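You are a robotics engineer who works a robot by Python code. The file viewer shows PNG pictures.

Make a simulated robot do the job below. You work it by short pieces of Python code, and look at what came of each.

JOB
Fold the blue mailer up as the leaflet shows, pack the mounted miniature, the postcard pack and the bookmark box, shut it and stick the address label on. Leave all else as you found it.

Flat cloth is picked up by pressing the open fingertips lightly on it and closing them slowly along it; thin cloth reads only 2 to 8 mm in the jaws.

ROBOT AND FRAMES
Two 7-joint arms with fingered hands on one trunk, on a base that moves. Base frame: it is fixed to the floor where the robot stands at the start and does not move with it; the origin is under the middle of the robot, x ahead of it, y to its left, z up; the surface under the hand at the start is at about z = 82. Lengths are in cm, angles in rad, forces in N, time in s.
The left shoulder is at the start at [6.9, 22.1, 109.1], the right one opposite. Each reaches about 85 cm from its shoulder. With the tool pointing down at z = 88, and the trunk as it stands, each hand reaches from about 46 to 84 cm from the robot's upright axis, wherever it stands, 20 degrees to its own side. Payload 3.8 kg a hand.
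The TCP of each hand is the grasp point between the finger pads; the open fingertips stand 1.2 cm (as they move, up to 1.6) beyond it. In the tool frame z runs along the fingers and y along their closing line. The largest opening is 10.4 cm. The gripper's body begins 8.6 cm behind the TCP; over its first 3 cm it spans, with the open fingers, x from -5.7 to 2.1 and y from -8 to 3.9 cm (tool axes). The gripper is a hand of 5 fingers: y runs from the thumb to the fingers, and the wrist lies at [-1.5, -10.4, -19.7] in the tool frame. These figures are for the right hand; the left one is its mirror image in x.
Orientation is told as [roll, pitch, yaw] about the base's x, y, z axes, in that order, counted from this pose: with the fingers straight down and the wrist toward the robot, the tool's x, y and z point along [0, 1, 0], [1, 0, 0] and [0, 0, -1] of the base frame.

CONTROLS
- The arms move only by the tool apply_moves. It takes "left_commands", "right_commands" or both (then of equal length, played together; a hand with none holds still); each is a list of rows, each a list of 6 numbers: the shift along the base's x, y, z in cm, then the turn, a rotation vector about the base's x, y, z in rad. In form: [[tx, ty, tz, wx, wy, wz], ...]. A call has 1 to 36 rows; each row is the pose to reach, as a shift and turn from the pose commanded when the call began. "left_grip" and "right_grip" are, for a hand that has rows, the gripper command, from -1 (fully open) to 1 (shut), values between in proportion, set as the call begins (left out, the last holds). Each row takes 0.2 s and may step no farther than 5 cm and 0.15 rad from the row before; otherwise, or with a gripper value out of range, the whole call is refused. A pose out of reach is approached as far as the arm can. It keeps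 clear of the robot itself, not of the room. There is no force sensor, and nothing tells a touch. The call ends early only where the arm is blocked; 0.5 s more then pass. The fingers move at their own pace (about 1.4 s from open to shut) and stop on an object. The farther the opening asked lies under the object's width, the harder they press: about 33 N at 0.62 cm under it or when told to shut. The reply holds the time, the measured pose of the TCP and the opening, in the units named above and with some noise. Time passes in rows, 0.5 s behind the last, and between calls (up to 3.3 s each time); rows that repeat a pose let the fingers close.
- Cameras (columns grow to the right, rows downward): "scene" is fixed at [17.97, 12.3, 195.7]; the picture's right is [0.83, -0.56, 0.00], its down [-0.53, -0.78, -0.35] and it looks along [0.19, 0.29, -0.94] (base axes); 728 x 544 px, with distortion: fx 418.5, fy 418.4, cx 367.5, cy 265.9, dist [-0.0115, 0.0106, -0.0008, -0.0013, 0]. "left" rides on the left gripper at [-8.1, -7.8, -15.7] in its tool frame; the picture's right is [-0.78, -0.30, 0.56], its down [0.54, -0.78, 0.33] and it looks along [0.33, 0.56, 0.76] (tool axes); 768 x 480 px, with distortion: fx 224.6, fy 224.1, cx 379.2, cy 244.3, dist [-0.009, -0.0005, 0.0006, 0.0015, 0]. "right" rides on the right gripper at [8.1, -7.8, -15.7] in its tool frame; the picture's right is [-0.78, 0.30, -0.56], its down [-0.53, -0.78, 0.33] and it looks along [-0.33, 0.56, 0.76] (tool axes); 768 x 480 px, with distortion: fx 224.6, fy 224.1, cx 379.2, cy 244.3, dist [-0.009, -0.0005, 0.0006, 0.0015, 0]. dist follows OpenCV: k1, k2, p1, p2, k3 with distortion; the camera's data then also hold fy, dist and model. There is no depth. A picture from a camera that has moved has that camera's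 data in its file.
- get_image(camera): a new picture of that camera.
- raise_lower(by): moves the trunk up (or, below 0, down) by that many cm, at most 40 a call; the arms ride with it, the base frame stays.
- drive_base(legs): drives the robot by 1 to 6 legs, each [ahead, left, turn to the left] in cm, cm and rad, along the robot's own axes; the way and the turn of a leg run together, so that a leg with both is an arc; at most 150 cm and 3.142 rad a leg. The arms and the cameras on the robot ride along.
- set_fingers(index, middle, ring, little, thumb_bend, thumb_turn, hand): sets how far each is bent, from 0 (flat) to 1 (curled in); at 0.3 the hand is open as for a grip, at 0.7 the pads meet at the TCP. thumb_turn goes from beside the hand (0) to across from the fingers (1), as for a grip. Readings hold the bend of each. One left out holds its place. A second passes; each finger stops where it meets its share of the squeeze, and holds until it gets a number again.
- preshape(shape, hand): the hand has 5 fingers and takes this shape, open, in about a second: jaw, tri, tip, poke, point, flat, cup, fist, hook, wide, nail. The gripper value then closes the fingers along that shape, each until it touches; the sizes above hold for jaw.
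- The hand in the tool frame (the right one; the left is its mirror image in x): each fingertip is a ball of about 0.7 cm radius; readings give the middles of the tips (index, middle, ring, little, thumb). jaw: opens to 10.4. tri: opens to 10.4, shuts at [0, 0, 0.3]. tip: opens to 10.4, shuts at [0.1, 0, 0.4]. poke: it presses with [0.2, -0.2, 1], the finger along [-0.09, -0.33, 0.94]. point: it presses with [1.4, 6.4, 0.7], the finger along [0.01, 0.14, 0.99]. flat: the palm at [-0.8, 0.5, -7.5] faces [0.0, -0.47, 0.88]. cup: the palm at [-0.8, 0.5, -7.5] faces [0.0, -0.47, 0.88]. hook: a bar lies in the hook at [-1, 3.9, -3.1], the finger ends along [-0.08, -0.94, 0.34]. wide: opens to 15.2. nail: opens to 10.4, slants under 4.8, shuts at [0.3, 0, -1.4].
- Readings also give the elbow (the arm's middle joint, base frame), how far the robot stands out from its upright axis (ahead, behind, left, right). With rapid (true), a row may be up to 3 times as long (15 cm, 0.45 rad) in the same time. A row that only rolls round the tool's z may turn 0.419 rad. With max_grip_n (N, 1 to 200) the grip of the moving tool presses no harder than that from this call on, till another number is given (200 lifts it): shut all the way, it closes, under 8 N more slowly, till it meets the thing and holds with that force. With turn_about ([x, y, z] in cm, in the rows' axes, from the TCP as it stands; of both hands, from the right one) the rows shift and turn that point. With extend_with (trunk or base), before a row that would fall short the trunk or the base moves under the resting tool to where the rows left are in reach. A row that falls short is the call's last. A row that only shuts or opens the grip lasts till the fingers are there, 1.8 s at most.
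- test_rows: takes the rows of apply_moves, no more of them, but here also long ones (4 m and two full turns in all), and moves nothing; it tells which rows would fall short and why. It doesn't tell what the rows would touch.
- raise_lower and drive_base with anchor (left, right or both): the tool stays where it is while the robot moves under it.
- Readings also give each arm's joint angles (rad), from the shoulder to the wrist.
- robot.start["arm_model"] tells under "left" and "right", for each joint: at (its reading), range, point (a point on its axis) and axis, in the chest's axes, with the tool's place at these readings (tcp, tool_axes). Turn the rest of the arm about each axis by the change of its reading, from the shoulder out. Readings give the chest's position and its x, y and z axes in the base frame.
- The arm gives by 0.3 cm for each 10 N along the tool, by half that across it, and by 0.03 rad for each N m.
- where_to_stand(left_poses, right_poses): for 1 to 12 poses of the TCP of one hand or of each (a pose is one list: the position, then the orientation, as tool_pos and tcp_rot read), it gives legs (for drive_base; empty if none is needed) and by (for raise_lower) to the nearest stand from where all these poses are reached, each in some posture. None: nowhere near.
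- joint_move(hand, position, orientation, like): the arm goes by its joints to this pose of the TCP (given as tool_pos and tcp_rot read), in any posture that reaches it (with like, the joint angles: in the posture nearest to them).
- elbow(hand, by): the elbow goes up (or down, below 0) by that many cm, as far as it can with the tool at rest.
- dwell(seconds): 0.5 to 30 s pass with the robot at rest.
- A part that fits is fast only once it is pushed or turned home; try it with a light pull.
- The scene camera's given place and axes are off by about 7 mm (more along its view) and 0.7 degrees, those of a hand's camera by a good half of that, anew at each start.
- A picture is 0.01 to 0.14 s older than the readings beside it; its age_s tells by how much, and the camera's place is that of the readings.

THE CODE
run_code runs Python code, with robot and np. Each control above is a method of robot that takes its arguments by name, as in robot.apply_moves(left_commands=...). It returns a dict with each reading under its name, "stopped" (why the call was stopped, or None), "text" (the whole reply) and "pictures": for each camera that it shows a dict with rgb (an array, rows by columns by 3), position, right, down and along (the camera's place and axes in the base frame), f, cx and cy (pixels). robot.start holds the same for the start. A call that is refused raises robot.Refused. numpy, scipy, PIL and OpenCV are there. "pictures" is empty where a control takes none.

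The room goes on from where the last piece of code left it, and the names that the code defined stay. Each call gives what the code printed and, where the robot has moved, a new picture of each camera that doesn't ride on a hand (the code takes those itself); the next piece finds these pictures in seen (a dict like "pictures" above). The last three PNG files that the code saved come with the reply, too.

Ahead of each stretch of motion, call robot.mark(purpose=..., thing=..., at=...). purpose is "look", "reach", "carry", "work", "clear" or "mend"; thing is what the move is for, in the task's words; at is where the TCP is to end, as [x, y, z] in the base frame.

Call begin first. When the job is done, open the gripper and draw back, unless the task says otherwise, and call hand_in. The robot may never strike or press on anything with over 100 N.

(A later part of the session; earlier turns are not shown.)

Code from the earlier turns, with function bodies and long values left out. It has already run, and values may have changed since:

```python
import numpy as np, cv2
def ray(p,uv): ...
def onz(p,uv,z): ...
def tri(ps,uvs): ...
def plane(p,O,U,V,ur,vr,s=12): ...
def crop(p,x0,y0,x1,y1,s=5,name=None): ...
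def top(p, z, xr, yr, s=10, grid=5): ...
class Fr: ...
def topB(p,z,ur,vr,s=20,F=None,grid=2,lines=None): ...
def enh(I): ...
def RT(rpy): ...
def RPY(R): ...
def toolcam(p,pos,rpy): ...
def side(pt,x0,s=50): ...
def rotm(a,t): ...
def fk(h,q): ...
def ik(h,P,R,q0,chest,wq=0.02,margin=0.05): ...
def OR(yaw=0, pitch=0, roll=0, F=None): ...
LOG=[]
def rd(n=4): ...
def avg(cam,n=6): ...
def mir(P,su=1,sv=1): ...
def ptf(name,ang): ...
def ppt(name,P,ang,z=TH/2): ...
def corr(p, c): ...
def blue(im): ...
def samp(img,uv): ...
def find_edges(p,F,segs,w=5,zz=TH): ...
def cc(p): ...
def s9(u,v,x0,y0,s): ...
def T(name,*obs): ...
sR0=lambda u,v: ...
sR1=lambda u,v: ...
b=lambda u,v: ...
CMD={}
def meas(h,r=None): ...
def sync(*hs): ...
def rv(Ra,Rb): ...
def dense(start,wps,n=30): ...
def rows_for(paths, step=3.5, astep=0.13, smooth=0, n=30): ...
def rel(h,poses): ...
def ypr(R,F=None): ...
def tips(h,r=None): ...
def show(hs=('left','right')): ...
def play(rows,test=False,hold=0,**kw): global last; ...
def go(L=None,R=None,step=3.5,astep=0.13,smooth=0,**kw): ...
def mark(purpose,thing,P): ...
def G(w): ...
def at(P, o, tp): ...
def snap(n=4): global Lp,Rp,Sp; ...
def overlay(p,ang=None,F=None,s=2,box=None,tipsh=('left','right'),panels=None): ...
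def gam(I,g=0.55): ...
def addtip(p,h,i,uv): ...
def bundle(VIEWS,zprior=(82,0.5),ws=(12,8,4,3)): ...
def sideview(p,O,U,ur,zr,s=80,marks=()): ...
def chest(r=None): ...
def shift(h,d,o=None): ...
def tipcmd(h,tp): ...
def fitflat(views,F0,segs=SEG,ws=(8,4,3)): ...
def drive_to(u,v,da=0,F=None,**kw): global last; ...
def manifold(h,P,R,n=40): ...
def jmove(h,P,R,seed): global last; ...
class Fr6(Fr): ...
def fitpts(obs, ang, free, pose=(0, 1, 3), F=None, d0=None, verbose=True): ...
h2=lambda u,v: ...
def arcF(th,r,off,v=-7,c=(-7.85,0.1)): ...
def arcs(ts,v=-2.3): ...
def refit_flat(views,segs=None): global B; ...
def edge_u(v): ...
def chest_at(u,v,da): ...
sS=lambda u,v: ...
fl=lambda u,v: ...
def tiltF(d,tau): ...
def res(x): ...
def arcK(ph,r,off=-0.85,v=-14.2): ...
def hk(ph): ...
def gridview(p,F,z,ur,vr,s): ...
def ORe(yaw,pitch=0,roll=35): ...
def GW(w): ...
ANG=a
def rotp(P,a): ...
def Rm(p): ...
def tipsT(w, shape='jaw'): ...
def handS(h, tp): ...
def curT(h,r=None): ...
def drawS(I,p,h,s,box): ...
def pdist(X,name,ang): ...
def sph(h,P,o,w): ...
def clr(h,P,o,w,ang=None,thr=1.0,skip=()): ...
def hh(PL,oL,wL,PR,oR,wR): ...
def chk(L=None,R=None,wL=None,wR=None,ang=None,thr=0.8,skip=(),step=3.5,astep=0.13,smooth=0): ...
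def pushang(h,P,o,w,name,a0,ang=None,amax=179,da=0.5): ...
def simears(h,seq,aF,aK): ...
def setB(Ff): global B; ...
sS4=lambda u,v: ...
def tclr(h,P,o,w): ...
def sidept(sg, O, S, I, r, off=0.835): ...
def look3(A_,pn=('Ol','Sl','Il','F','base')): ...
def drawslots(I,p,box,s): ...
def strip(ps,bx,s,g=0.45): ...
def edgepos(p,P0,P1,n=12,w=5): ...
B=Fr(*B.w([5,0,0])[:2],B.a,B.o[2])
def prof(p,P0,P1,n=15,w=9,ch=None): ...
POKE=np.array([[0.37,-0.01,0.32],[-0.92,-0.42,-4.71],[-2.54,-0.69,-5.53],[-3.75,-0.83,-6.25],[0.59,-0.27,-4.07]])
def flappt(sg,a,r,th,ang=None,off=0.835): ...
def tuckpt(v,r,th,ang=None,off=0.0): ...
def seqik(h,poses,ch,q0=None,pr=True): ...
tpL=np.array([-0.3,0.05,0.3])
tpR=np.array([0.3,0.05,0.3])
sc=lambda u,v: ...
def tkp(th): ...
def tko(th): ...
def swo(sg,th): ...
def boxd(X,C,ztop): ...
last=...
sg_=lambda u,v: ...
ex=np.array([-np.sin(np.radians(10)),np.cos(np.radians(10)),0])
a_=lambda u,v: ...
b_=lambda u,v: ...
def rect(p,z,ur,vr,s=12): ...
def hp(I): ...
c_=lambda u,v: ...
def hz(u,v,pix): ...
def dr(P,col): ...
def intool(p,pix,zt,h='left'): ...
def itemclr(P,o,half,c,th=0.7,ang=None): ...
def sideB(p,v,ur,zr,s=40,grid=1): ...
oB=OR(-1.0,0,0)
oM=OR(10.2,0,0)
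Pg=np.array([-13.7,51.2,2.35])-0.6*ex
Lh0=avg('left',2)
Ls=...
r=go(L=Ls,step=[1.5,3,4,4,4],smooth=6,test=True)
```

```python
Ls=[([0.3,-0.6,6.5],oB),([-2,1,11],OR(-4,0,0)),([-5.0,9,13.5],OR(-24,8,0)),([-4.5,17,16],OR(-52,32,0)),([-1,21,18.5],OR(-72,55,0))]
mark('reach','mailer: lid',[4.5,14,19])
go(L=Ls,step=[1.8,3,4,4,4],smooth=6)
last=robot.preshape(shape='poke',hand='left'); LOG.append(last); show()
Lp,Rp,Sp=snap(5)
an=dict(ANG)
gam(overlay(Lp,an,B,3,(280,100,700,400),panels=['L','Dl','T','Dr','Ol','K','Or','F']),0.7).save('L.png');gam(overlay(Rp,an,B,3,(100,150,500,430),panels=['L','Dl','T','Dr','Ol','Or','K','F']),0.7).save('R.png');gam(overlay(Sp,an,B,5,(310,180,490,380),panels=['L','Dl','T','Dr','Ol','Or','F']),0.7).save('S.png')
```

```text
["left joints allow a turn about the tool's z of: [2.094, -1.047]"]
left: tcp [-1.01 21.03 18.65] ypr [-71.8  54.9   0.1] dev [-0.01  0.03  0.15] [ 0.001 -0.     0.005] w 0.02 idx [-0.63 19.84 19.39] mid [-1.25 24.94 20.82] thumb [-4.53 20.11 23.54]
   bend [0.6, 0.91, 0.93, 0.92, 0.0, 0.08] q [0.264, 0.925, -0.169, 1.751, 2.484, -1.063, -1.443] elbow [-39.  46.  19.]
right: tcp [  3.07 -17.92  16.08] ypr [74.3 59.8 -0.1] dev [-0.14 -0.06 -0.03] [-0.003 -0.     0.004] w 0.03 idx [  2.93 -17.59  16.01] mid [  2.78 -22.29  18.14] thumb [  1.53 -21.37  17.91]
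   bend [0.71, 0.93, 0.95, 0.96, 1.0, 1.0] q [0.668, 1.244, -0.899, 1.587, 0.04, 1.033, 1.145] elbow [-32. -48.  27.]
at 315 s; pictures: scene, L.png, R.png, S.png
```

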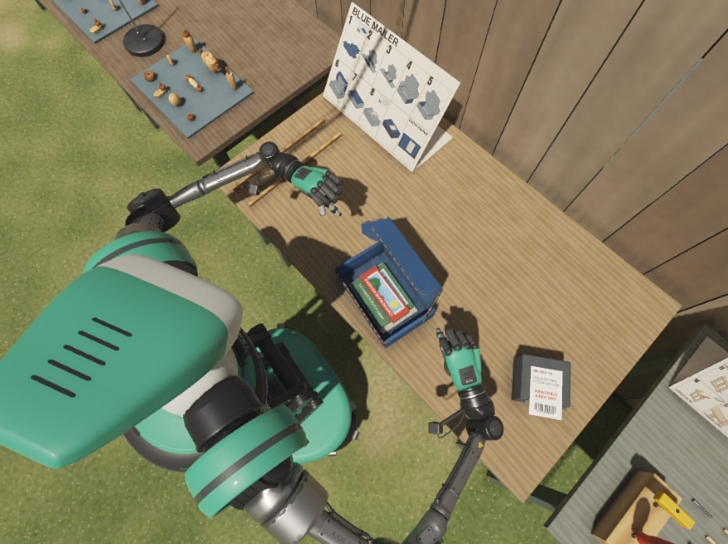

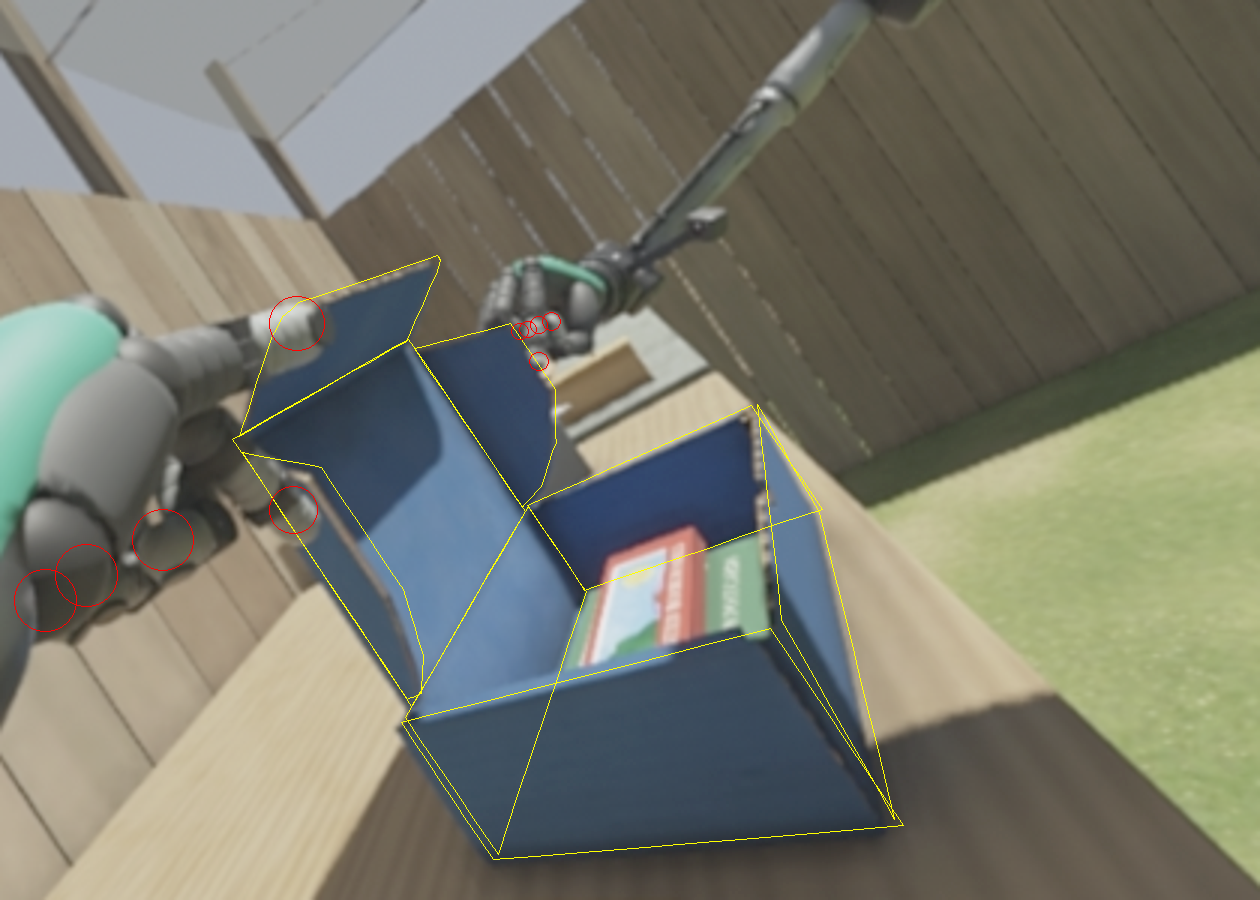

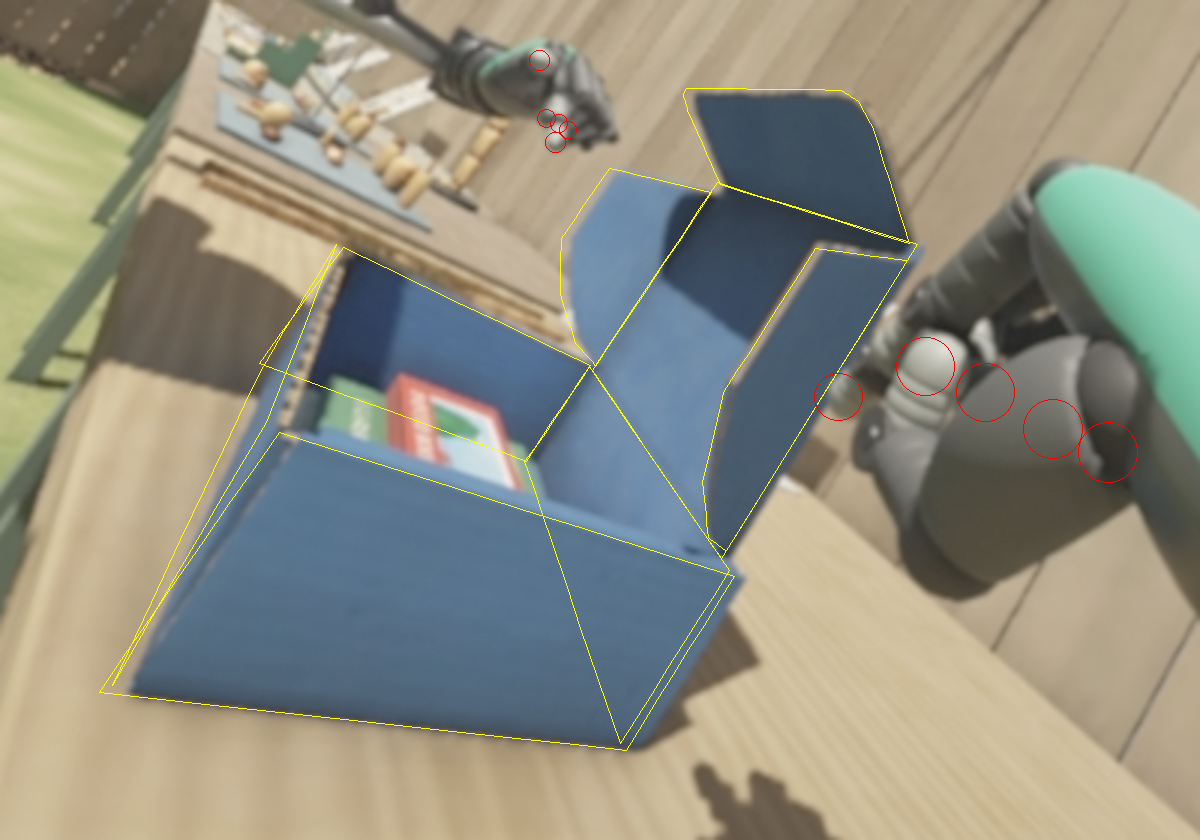

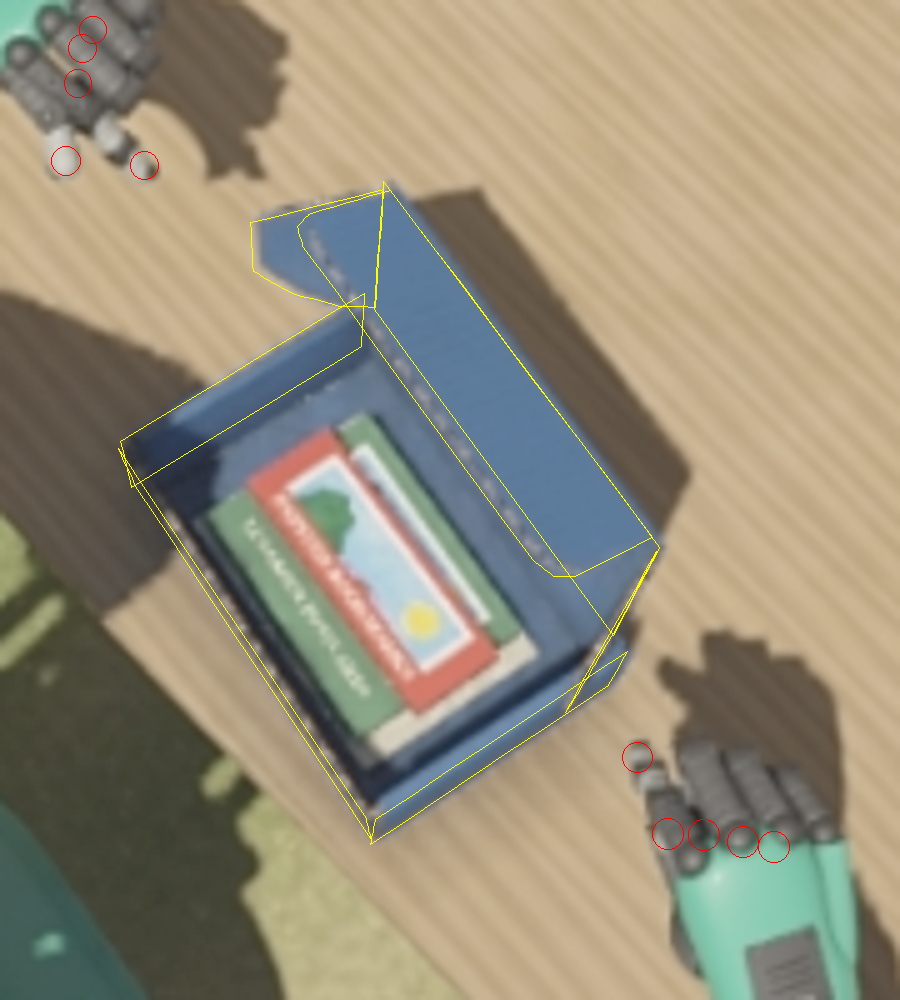

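```python
l_=lambda u,v:s9(u,v,280,100,3); r_3=lambda u,v:s9(u,v,100,150,3); sc=lambda u,v:s9(u,v,310,180,5)
obs=[(Lp,'Ol',(7.8,12.25),l_(490,862)),(Lp,'Ol',(-7.8,12.25),l_(893,835)),(Lp,'Ol',(7.8,19.85),l_(398,730)),(Lp,'Ol',(-7.8,19.85),l_(765,640)),(Lp,'Dl',(27.4,17.6),l_(310,472)),(Lp,'Dr',(27.4,-17.6),l_(512,328)),(Lp,'L',(30.6,-11.05),l_(408,343)),(Lp,'T',(37.05,-10.05),l_(440,262)),
(Rp,'Or',(-7.8,-12.25),r_3(130,697)),(Rp,'Or',(7.8,-12.25),r_3(638,752)),(Rp,'Or',(7.8,-19.85),r_3(745,578)),(Rp,'Dl',(27.4,17.6),r_3(615,170)),(Rp,'Dr',(27.4,-17.6),r_3(818,245)),(Rp,'L',(30.6,-11.05),r_3(922,248)),(Rp,'T',(37.3,9.6),r_3(694,95)),
(Sp,'Dl',(27.4,17.6),sc(255,222)),(Sp,'L',(30.6,11.05),sc(388,183)),(Sp,'L',(30.6,-11.05),sc(663,543))]
F1,a1=fitpts(obs,dict(ANG,K=89),['L','Dl','Dr','T'])
setB(F1); ANG.update(a1)
EA,ER=11.3,3.3
def eo(sg): return OR(-sg*78,60,0)
def ept(sg,th,c,bias=0):
    an=dict(ANG,L=c+90-ANG['K']); return at(flappt(sg,EA-bias,ER,th,an),eo(sg),tpL if sg>0 else tpR)
c0=ANG['L']+ANG['K']-90; print('c0',c0)
for th,c in [(55,c0),(75,c0),(96,c0),(96,20),(96,40),(96,60)]:
    an=dict(ANG,L=c+90-ANG['K'],Dl=max(th,62),Dr=max(th,64))
    print(th,round(c),np.round(ept(1,th,c)[0],1),clr('left',*ept(1,th,c),POKE,an,1.2),pushang('left',*ept(1,th,c),POKE,'Dl',th-10,an),clr('right',*ept(-1,th,c),POKE,an,1.2))
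Ls=[(ept(1,50,c0)[0]+[-0.5,2.5,0],eo(1))]+[ept(1,t,c) for t,c in [(50,c0),(96,c0),(96,20),(96,40),(96,60)]]
Rs=[(ept(-1,50,c0)[0]+[-0.5,-2.5,0],eo(-1))]+[ept(-1,t,c) for t,c in [(50,c0),(96,c0),(96,20),(96,40),(96,60)]]
go(L=Ls,R=Rs,test=True);
```

```text
pose [0.35 0.02 0.   0.46 0.   0.  ] {'L': 1.4, 'Dl': 60.1, 'Dr': 68.4, 'T': 59.6} res [-0.2 -0.5 -1.2 -3.6 -0.3 -2.3 -2.4 -3.7  1.   0.7 -1.9 -0.1 -1.2 -0.2 -1.9  0.4 -1.  -0.8 -1.2 -1.3 -1.3 -0.8 -0.9  0.4 -0.9  2.4 -0.   0.5 -1.9
 -0.7 -0.3 -1.1 -0.3 -1.   0.6 -0.4]
c0 0.37976071846692605
55 0 [ 5.8 14.  19. ] ['Dl:idx 0.36'] (56.5, ('idx', array([28.4, 14.6]))) ['Dr:IDXtip 0.47']
75 0 [ 5.1 13.1 19. ] ['Dl:IDXtip -0.02'] (75.5, ('IDXtip', array([26.6, 14.4]))) ['Dr:IDXtip -0.02']
96 0 [ 4.7 11.9 19. ] ['Dl:IDXtip 0.01'] (96.0, ('IDXtip', array([26.6, 14.4]))) ['Dr:IDXtip 0.01']
96 20 [ 1.1 11.9 17.2] ['Dl:IDXtip 0.01'] (96.0, ('IDXtip', array([26.6, 14.4]))) ['Dr:IDXtip 0.01']
96 40 [-1.7 11.9 14.2] ['L:idx 1.13', 'Dl:idx -0.01'] (96.5, ('idx', array([28.2, 13.4]))) ['L:idx 1.13', 'Dr:idx -0.01']
96 60 [-3.4 11.9 10.5] ['L:idx 0.59', 'Dl:idx -0.06'] (98.0, ('idx', array([27.8, 12.9]))) ['L:idx 0.59', 'Dr:idx -0.06']
8 rows: every row is in reach
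left fingertips at the last pose, as now bent (base frame): [[36.1, 48.7, 93.5], [35.9, 54.1, 94.5], [37.3, 55.2, 94.7], [38.4, 55.7, 94.7], [32.2, 49.8, 97.5]]
right fingertips at the last pose, as now bent (base frame): [[35.5, 26.5, 92.5], [35.6, 21.7, 94.6], [37.0, 20.6, 94.7], [38.0, 19.7, 95.0], [34.3, 22.6, 94.4]]
at 315 s; pictures: scene
```

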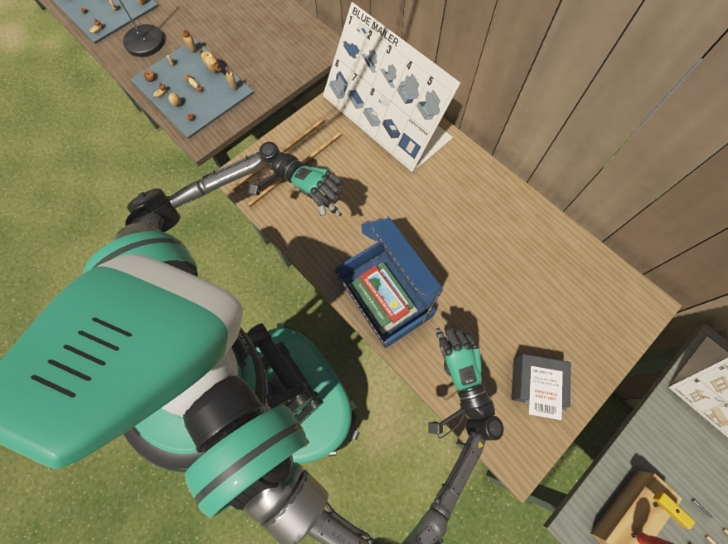

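```python
mark('reach','mailer: dust flaps',ept(1,50,c0)[0])
go(L=[(ept(1,50,c0)[0]+[-1.2,3.0,0],eo(1)),(ept(1,52,c0)[0]+[0,0.5,0],eo(1))],R=[(ept(-1,55,c0)[0]+[-1.0,-2.5,-0.7],eo(-1)),(ept(-1,58,c0)[0]+[0,-0.5,0],eo(-1))],step=[3,1.5],smooth=5); show()
print(curT('left'))
if abs(curT('left')[4][0]-0.6)<0.8:
    mark('work','mailer: hold dust flaps in and lower the lid',ept(1,99,58)[0])
    go(L=[ept(1,t,c0) for t in (60,72,85,98)],R=[ept(-1,t,c0) for t in (66,77,88,100)],step=0.45); show()
Lp,Rp,Sp=snap(4)
an=dict(ANG,Dl=93,Dr=97)
gam(overlay(Lp,an,B,3,(280,100,700,400),panels=['L','Dl','T','Dr','Ol','K','Or','F']),0.7).save('L.png');gam(overlay(Rp,an,B,3,(100,150,500,430),panels=['L','Dl','T','Dr','Ol','Or','K','F']),0.7).save('R.png');gam(overlay(Sp,an,B,5,(310,180,490,380),panels=['L','Dl','T','Dr','Ol','Or','F']),0.7).save('S.png')
```

```text
["left joints allow a turn about the tool's z of: [1.92, -1.047]", "right joints allow a turn about the tool's z of: [1.222, -4.887]"]
left: tcp [ 5.81 14.65 18.94] ypr [-77.7  59.8  -0.6] dev [-0.14  0.07 -0.1 ] [ 0.002  0.006 -0.004] w 0.02 idx [ 5.18 15.48 18.05] mid [ 5.81 19.   20.97] thumb [ 3.69 17.23 21.68]
   bend [0.76, 0.93, 0.95, 0.96, 1.0, 0.86] q [0.646, 0.648, -0.415, 1.419, 2.396, -1.166, -1.445] elbow [-30.  41.  17.]
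right: tcp [  5.45 -14.47  19.06] ypr [78.2 59.8 -0.3] dev [-0.24 -0.12  0.02] [-0.004 -0.002 -0.   ] w 0.03 idx [  5.29 -14.15  18.99] mid [  5.44 -18.85  21.13] thumb [  4.14 -18.01  20.89]
   bend [0.71, 0.93, 0.95, 0.96, 1.0, 1.0] q [0.84, 1.105, -0.929, 1.506, -0.101, 1.038, 1.318] elbow [-29. -45.  26.]
[[ 0.45 -1.24 -0.36]
 [-0.87 -0.38 -4.7 ]
 [-2.53 -0.67 -5.47]
 [-3.71 -0.8  -6.09]
 [ 1.57  0.88 -3.93]]
at 318 s; pictures: scene, L.png, R.png, S.png
```

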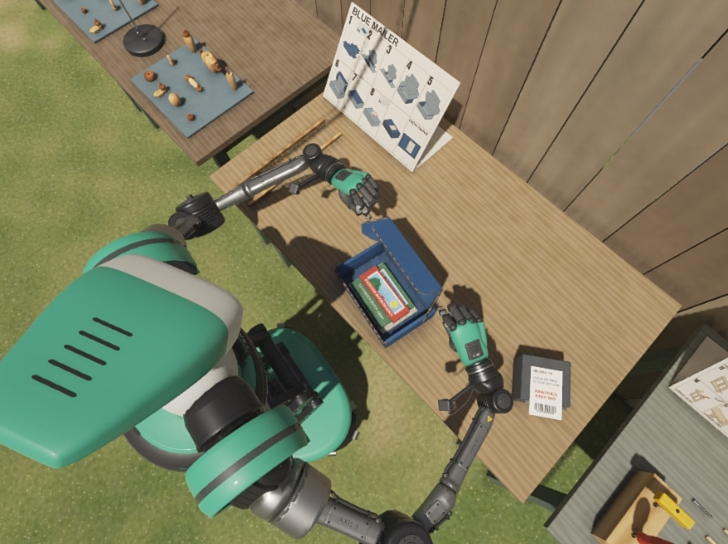

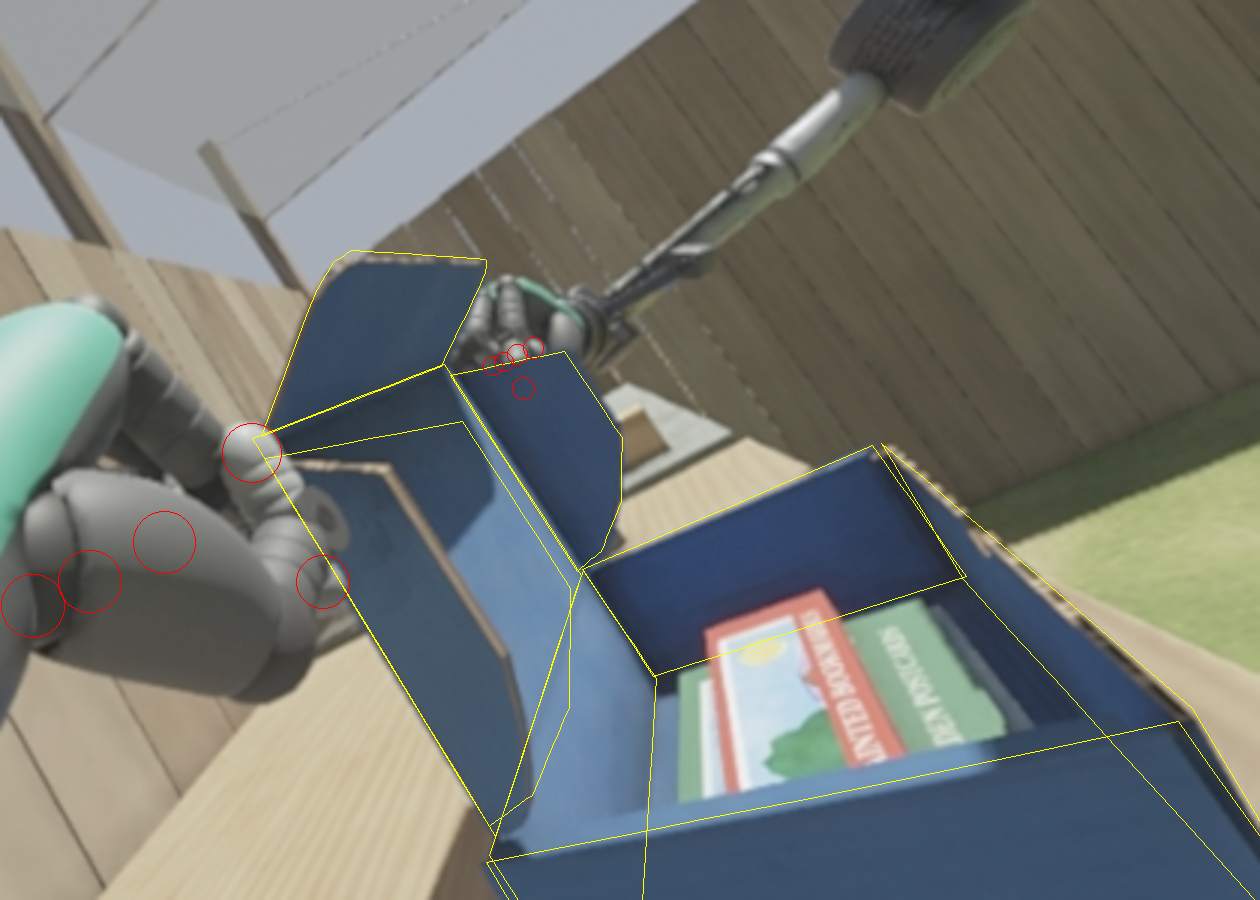

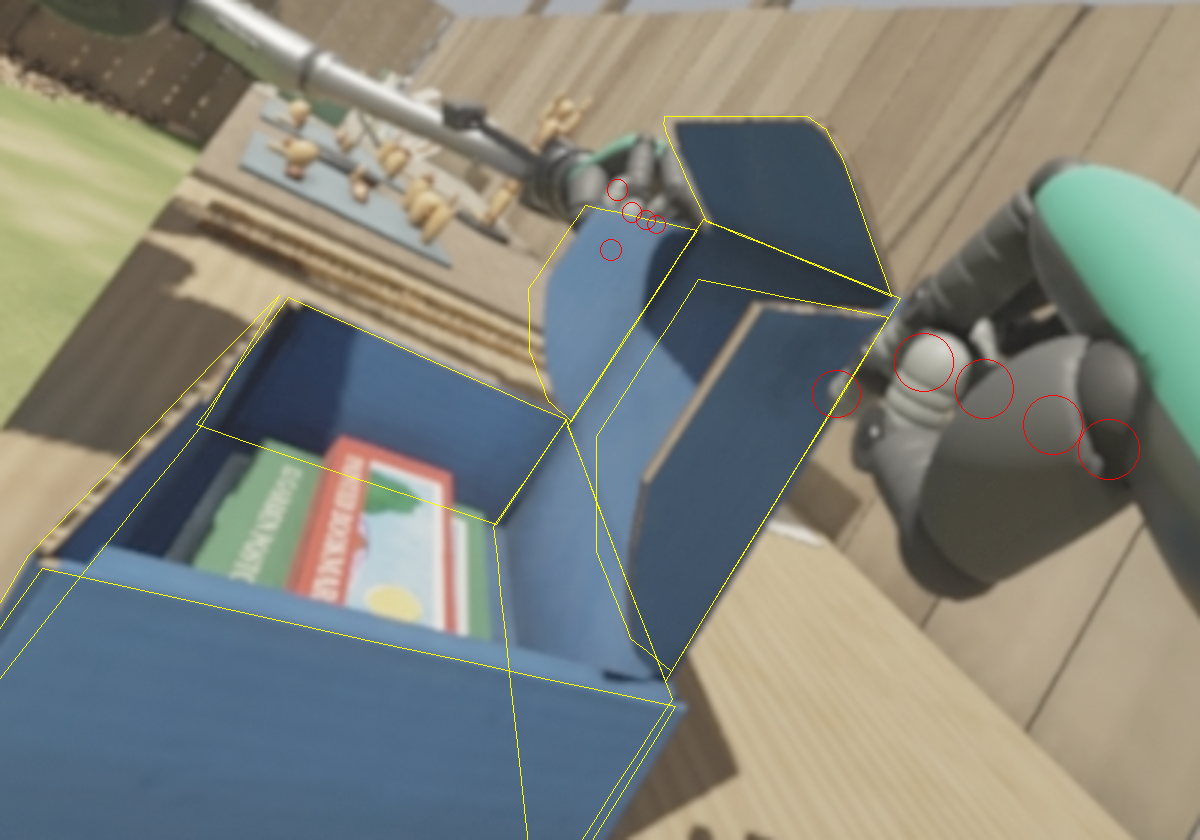

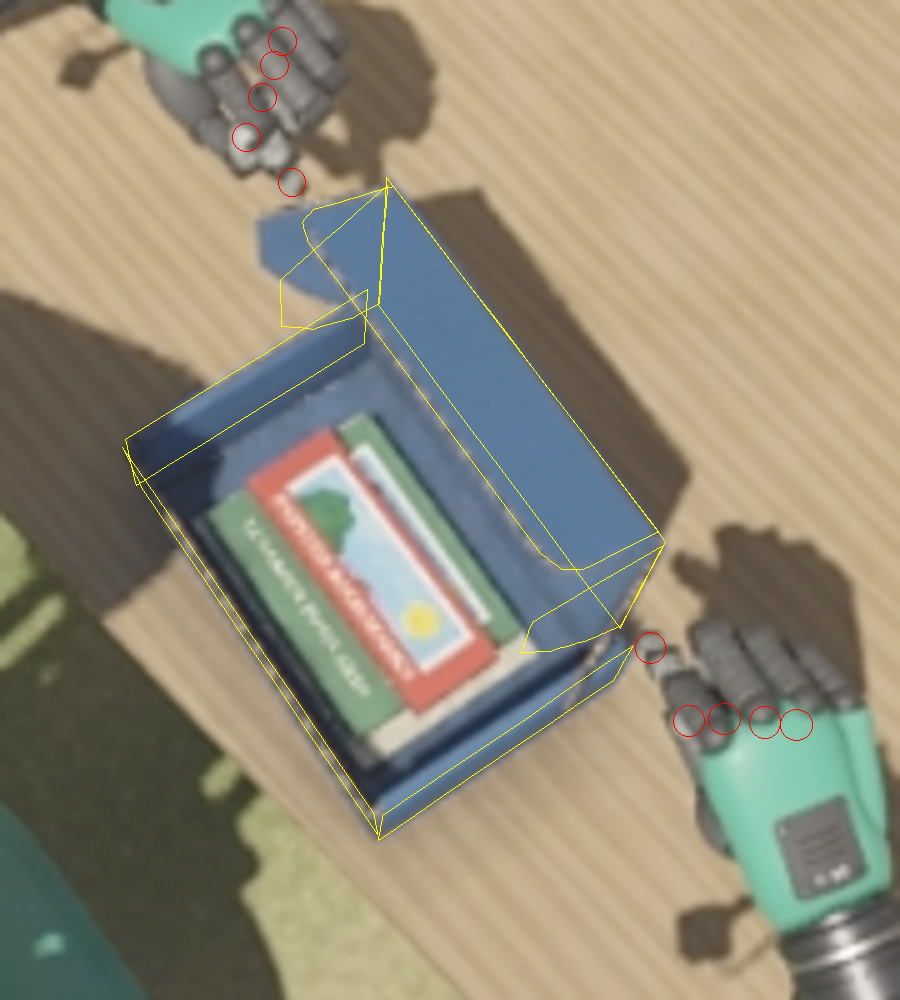

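```python
r=robot.get_image(camera='left'); print({k:v for k,v in r.items() if k.startswith('left_') or k=='time_s'})
gam(crop(r['pictures']['left'],240,170,440,370,5),0.7).save('L.png')
```

```text
{}
at 318 s; pictures: L.png
```

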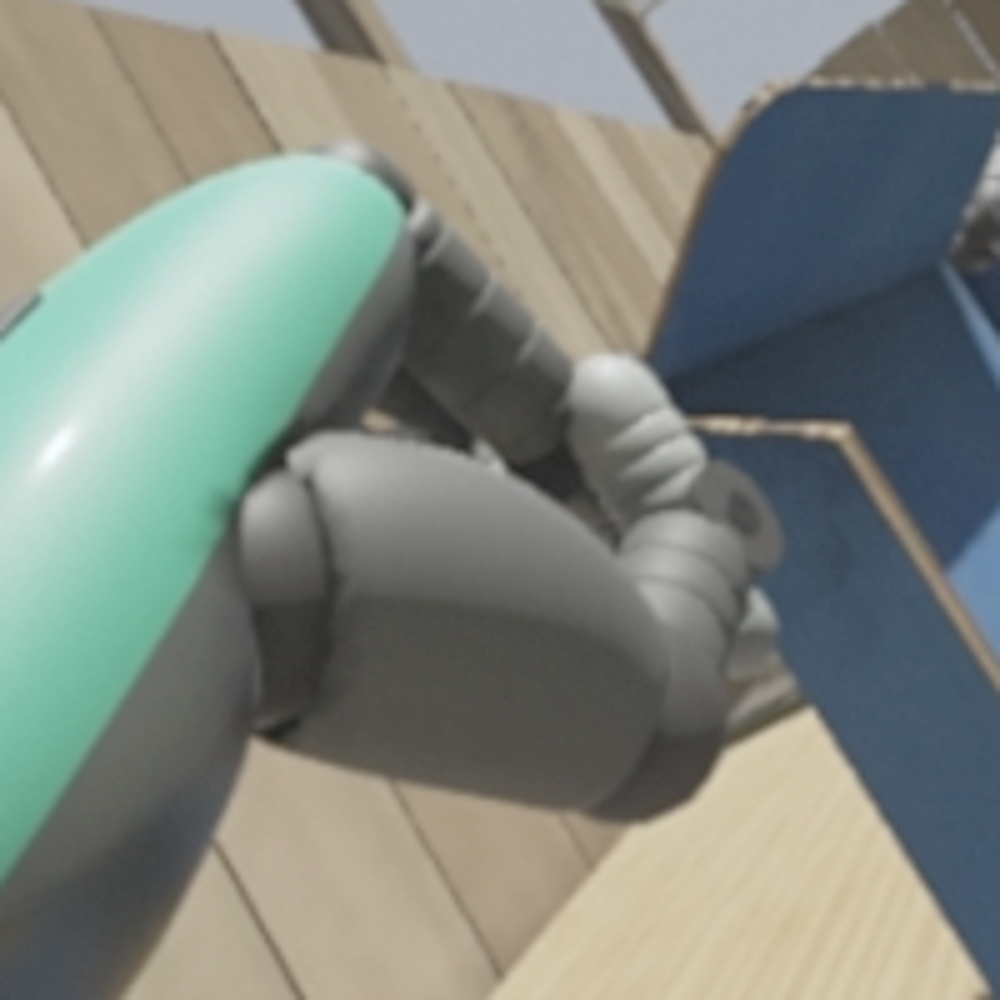

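```python
mark('mend','left thumb caught on the index finger',B.l(CMD['left'][0]))
last=robot.set_fingers(index=0.70,thumb_turn=0.6,hand='left'); LOG.append(last); show(('left',)); print(curT('left'))
Lp=avg('left',2); Lp['rd']=last
gam(overlay(Lp,None,B,5,(240,170,440,370)),0.7).save('L.png')
```

```text
left: tcp [ 5.81 14.66 18.94] ypr [-77.7  59.8  -0.6] dev [-0.14  0.08 -0.1 ] [ 0.002  0.006 -0.004] w 3.03 idx [ 5.2  15.36 18.2 ] mid [ 5.81 19.01 20.97] thumb [ 2.48 17.76 20.85]
   bend [0.75, 0.93, 0.95, 0.96, 1.0, 0.67] q [0.646, 0.648, -0.415, 1.419, 2.396, -1.166, -1.445] elbow [-30.  41.  17.]
[[ 0.45 -1.05 -0.32]
 [-0.87 -0.38 -4.7 ]
 [-2.53 -0.67 -5.47]
 [-3.71 -0.8  -6.09]
 [ 2.64 -0.23 -4.16]]
at 319 s; pictures: scene, L.png
```

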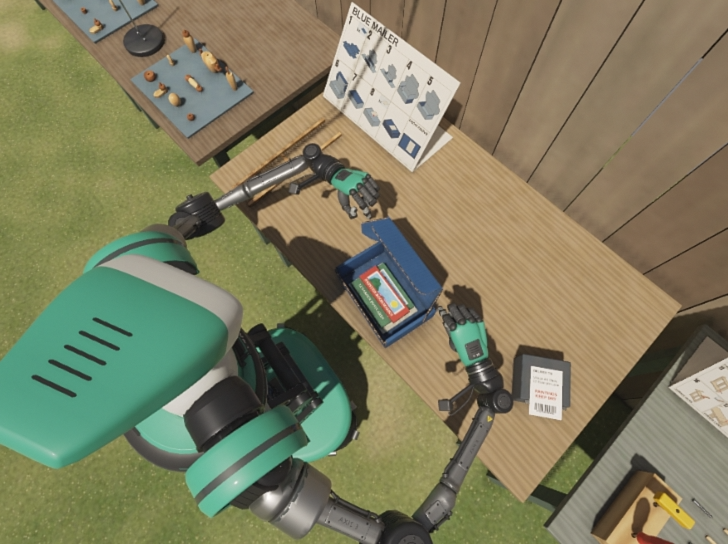

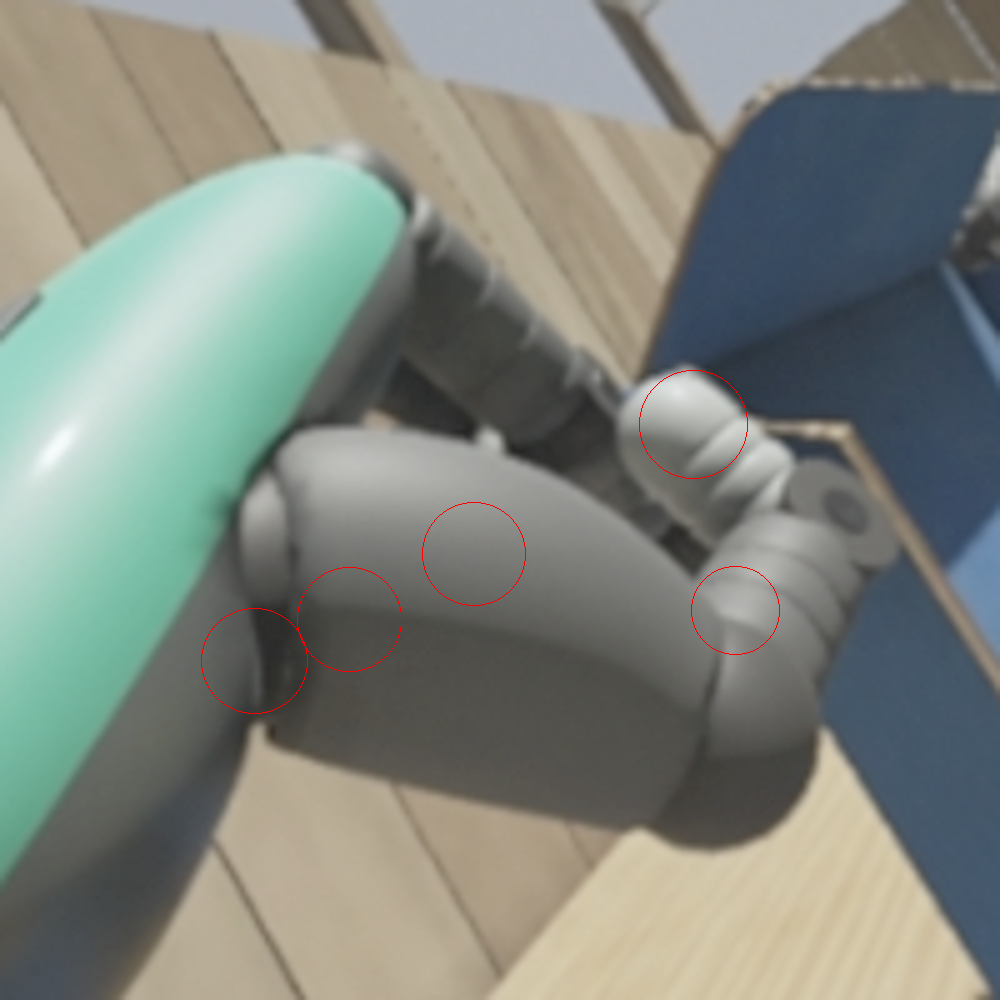

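```python
last=robot.set_fingers(index=0.68,hand='left'); LOG.append(last); show(('left',)); print(curT('left'))
Lp,Rp,Sp=snap(3)
gam(overlay(Lp,None,B,5,(240,170,440,370)),0.7).save('L.png'); gam(overlay(Sp,None,B,8,(320,160,420,260)),0.7).save('S.png')
```

```text
left: tcp [ 5.81 14.65 18.94] ypr [-77.7  59.8  -0.6] dev [-0.14  0.07 -0.1 ] [ 0.002  0.006 -0.004] w 3.94 idx [ 5.5 14.  19.4] mid [ 5.81 19.   20.97] thumb [ 2.16 17.96 20.97]
   bend [0.7, 0.93, 0.95, 0.96, 1.0, 0.6] q [0.648, 0.648, -0.415, 1.419, 2.396, -1.166, -1.445] elbow [-30.  41.  17.]
[[ 0.44  0.69  0.27]
 [-0.87 -0.38 -4.7 ]
 [-2.53 -0.67 -5.47]
 [-3.71 -0.8  -6.09]
 [ 2.91 -0.26 -4.45]]
at 320 s; pictures: scene, L.png, S.png
```

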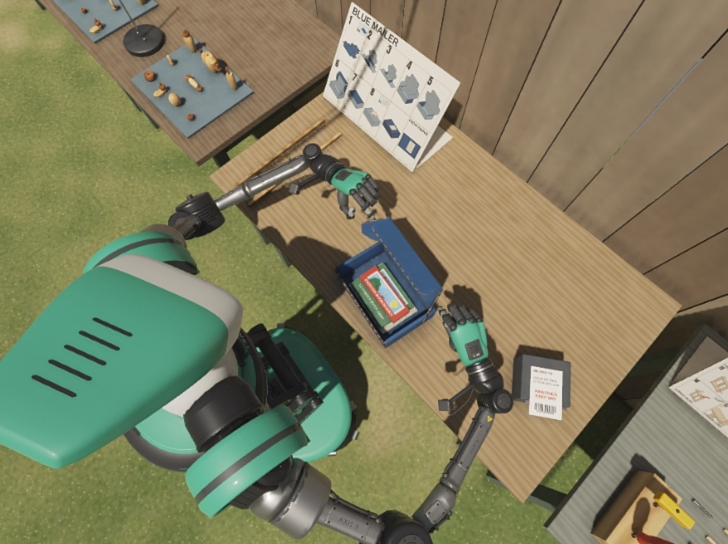

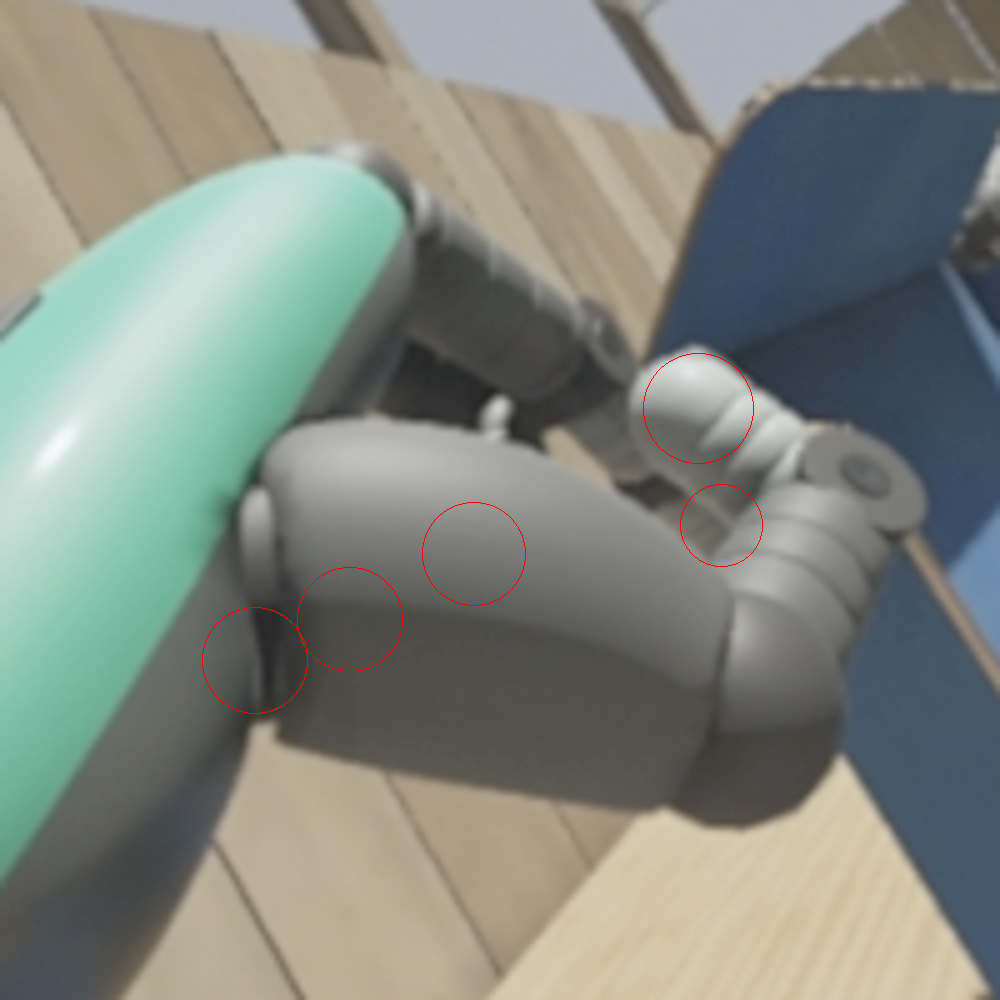

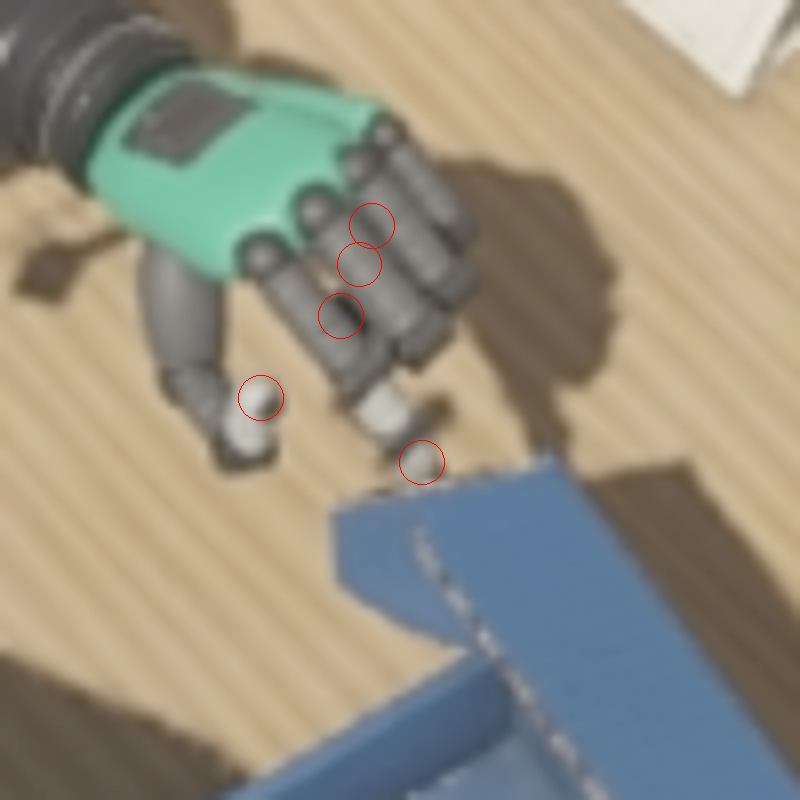

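```python
tpL=np.array([-0.44,0.55,0.28]); tpR=np.array([0.37,0.0,0.32])
mark('work','mailer: hold dust flaps in and lower the lid',ept(1,99,58)[0])
go(L=[ept(1,t,c0) for t in (60,72,85,98)],R=[ept(-1,t,c0) for t in (66,77,88,100)],step=0.45); show(); print(curT('left')[0],curT('right')[0])
Lp,Rp,Sp=snap(4)
an=dict(ANG,Dl=93,Dr=97)
gam(overlay(Lp,an,B,3,(280,100,700,400),panels=['L','Dl','T','Dr','Ol','K','Or','F']),0.7).save('L.png');gam(overlay(Rp,an,B,3,(100,150,500,430),panels=['L','Dl','T','Dr','Ol','Or','K','F']),0.7).save('R.png');gam(overlay(Sp,an,B,5,(310,180,490,380),panels=['L','Dl','T','Dr','Ol','Or','F']),0.7).save('S.png')
```

```text
["left joints allow a turn about the tool's z of: [1.92, -1.047]", "right joints allow a turn about the tool's z of: [4.363, -6.283]"]
left: tcp [ 4.72 12.16 18.58] ypr [-77.7  59.8  -0.7] dev [-0.03  0.14 -0.01] [ 0.003  0.007 -0.006] w 4.01 idx [ 4.42 11.23 19.24] mid [ 4.72 16.5  20.61] thumb [ 1.08 15.46 20.61]
   bend [0.68, 0.93, 0.95, 0.96, 1.0, 0.6] q [0.602, 0.637, -0.422, 1.506, 2.368, -1.1, -1.431] elbow [-30.  40.  16.]
right: tcp [  4.68 -11.9   19.17] ypr [78.3 59.8 -0.3] dev [-0.04 -0.25  0.08] [-0.004 -0.002  0.001] w 0.03 idx [  4.44 -11.7   18.98] mid [  4.68 -16.27  21.24] thumb [  3.37 -15.44  21.  ]
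   bend [0.72, 0.93, 0.95, 0.96, 1.0, 1.0] q [0.824, 1.105, -0.93, 1.588, -0.103, 0.956, 1.307] elbow [-29. -45.  26.]
[0.48 0.99 0.4 ] [ 0.27 -0.09  0.22]
at 322 s; pictures: scene, L.png, R.png, S.png
```

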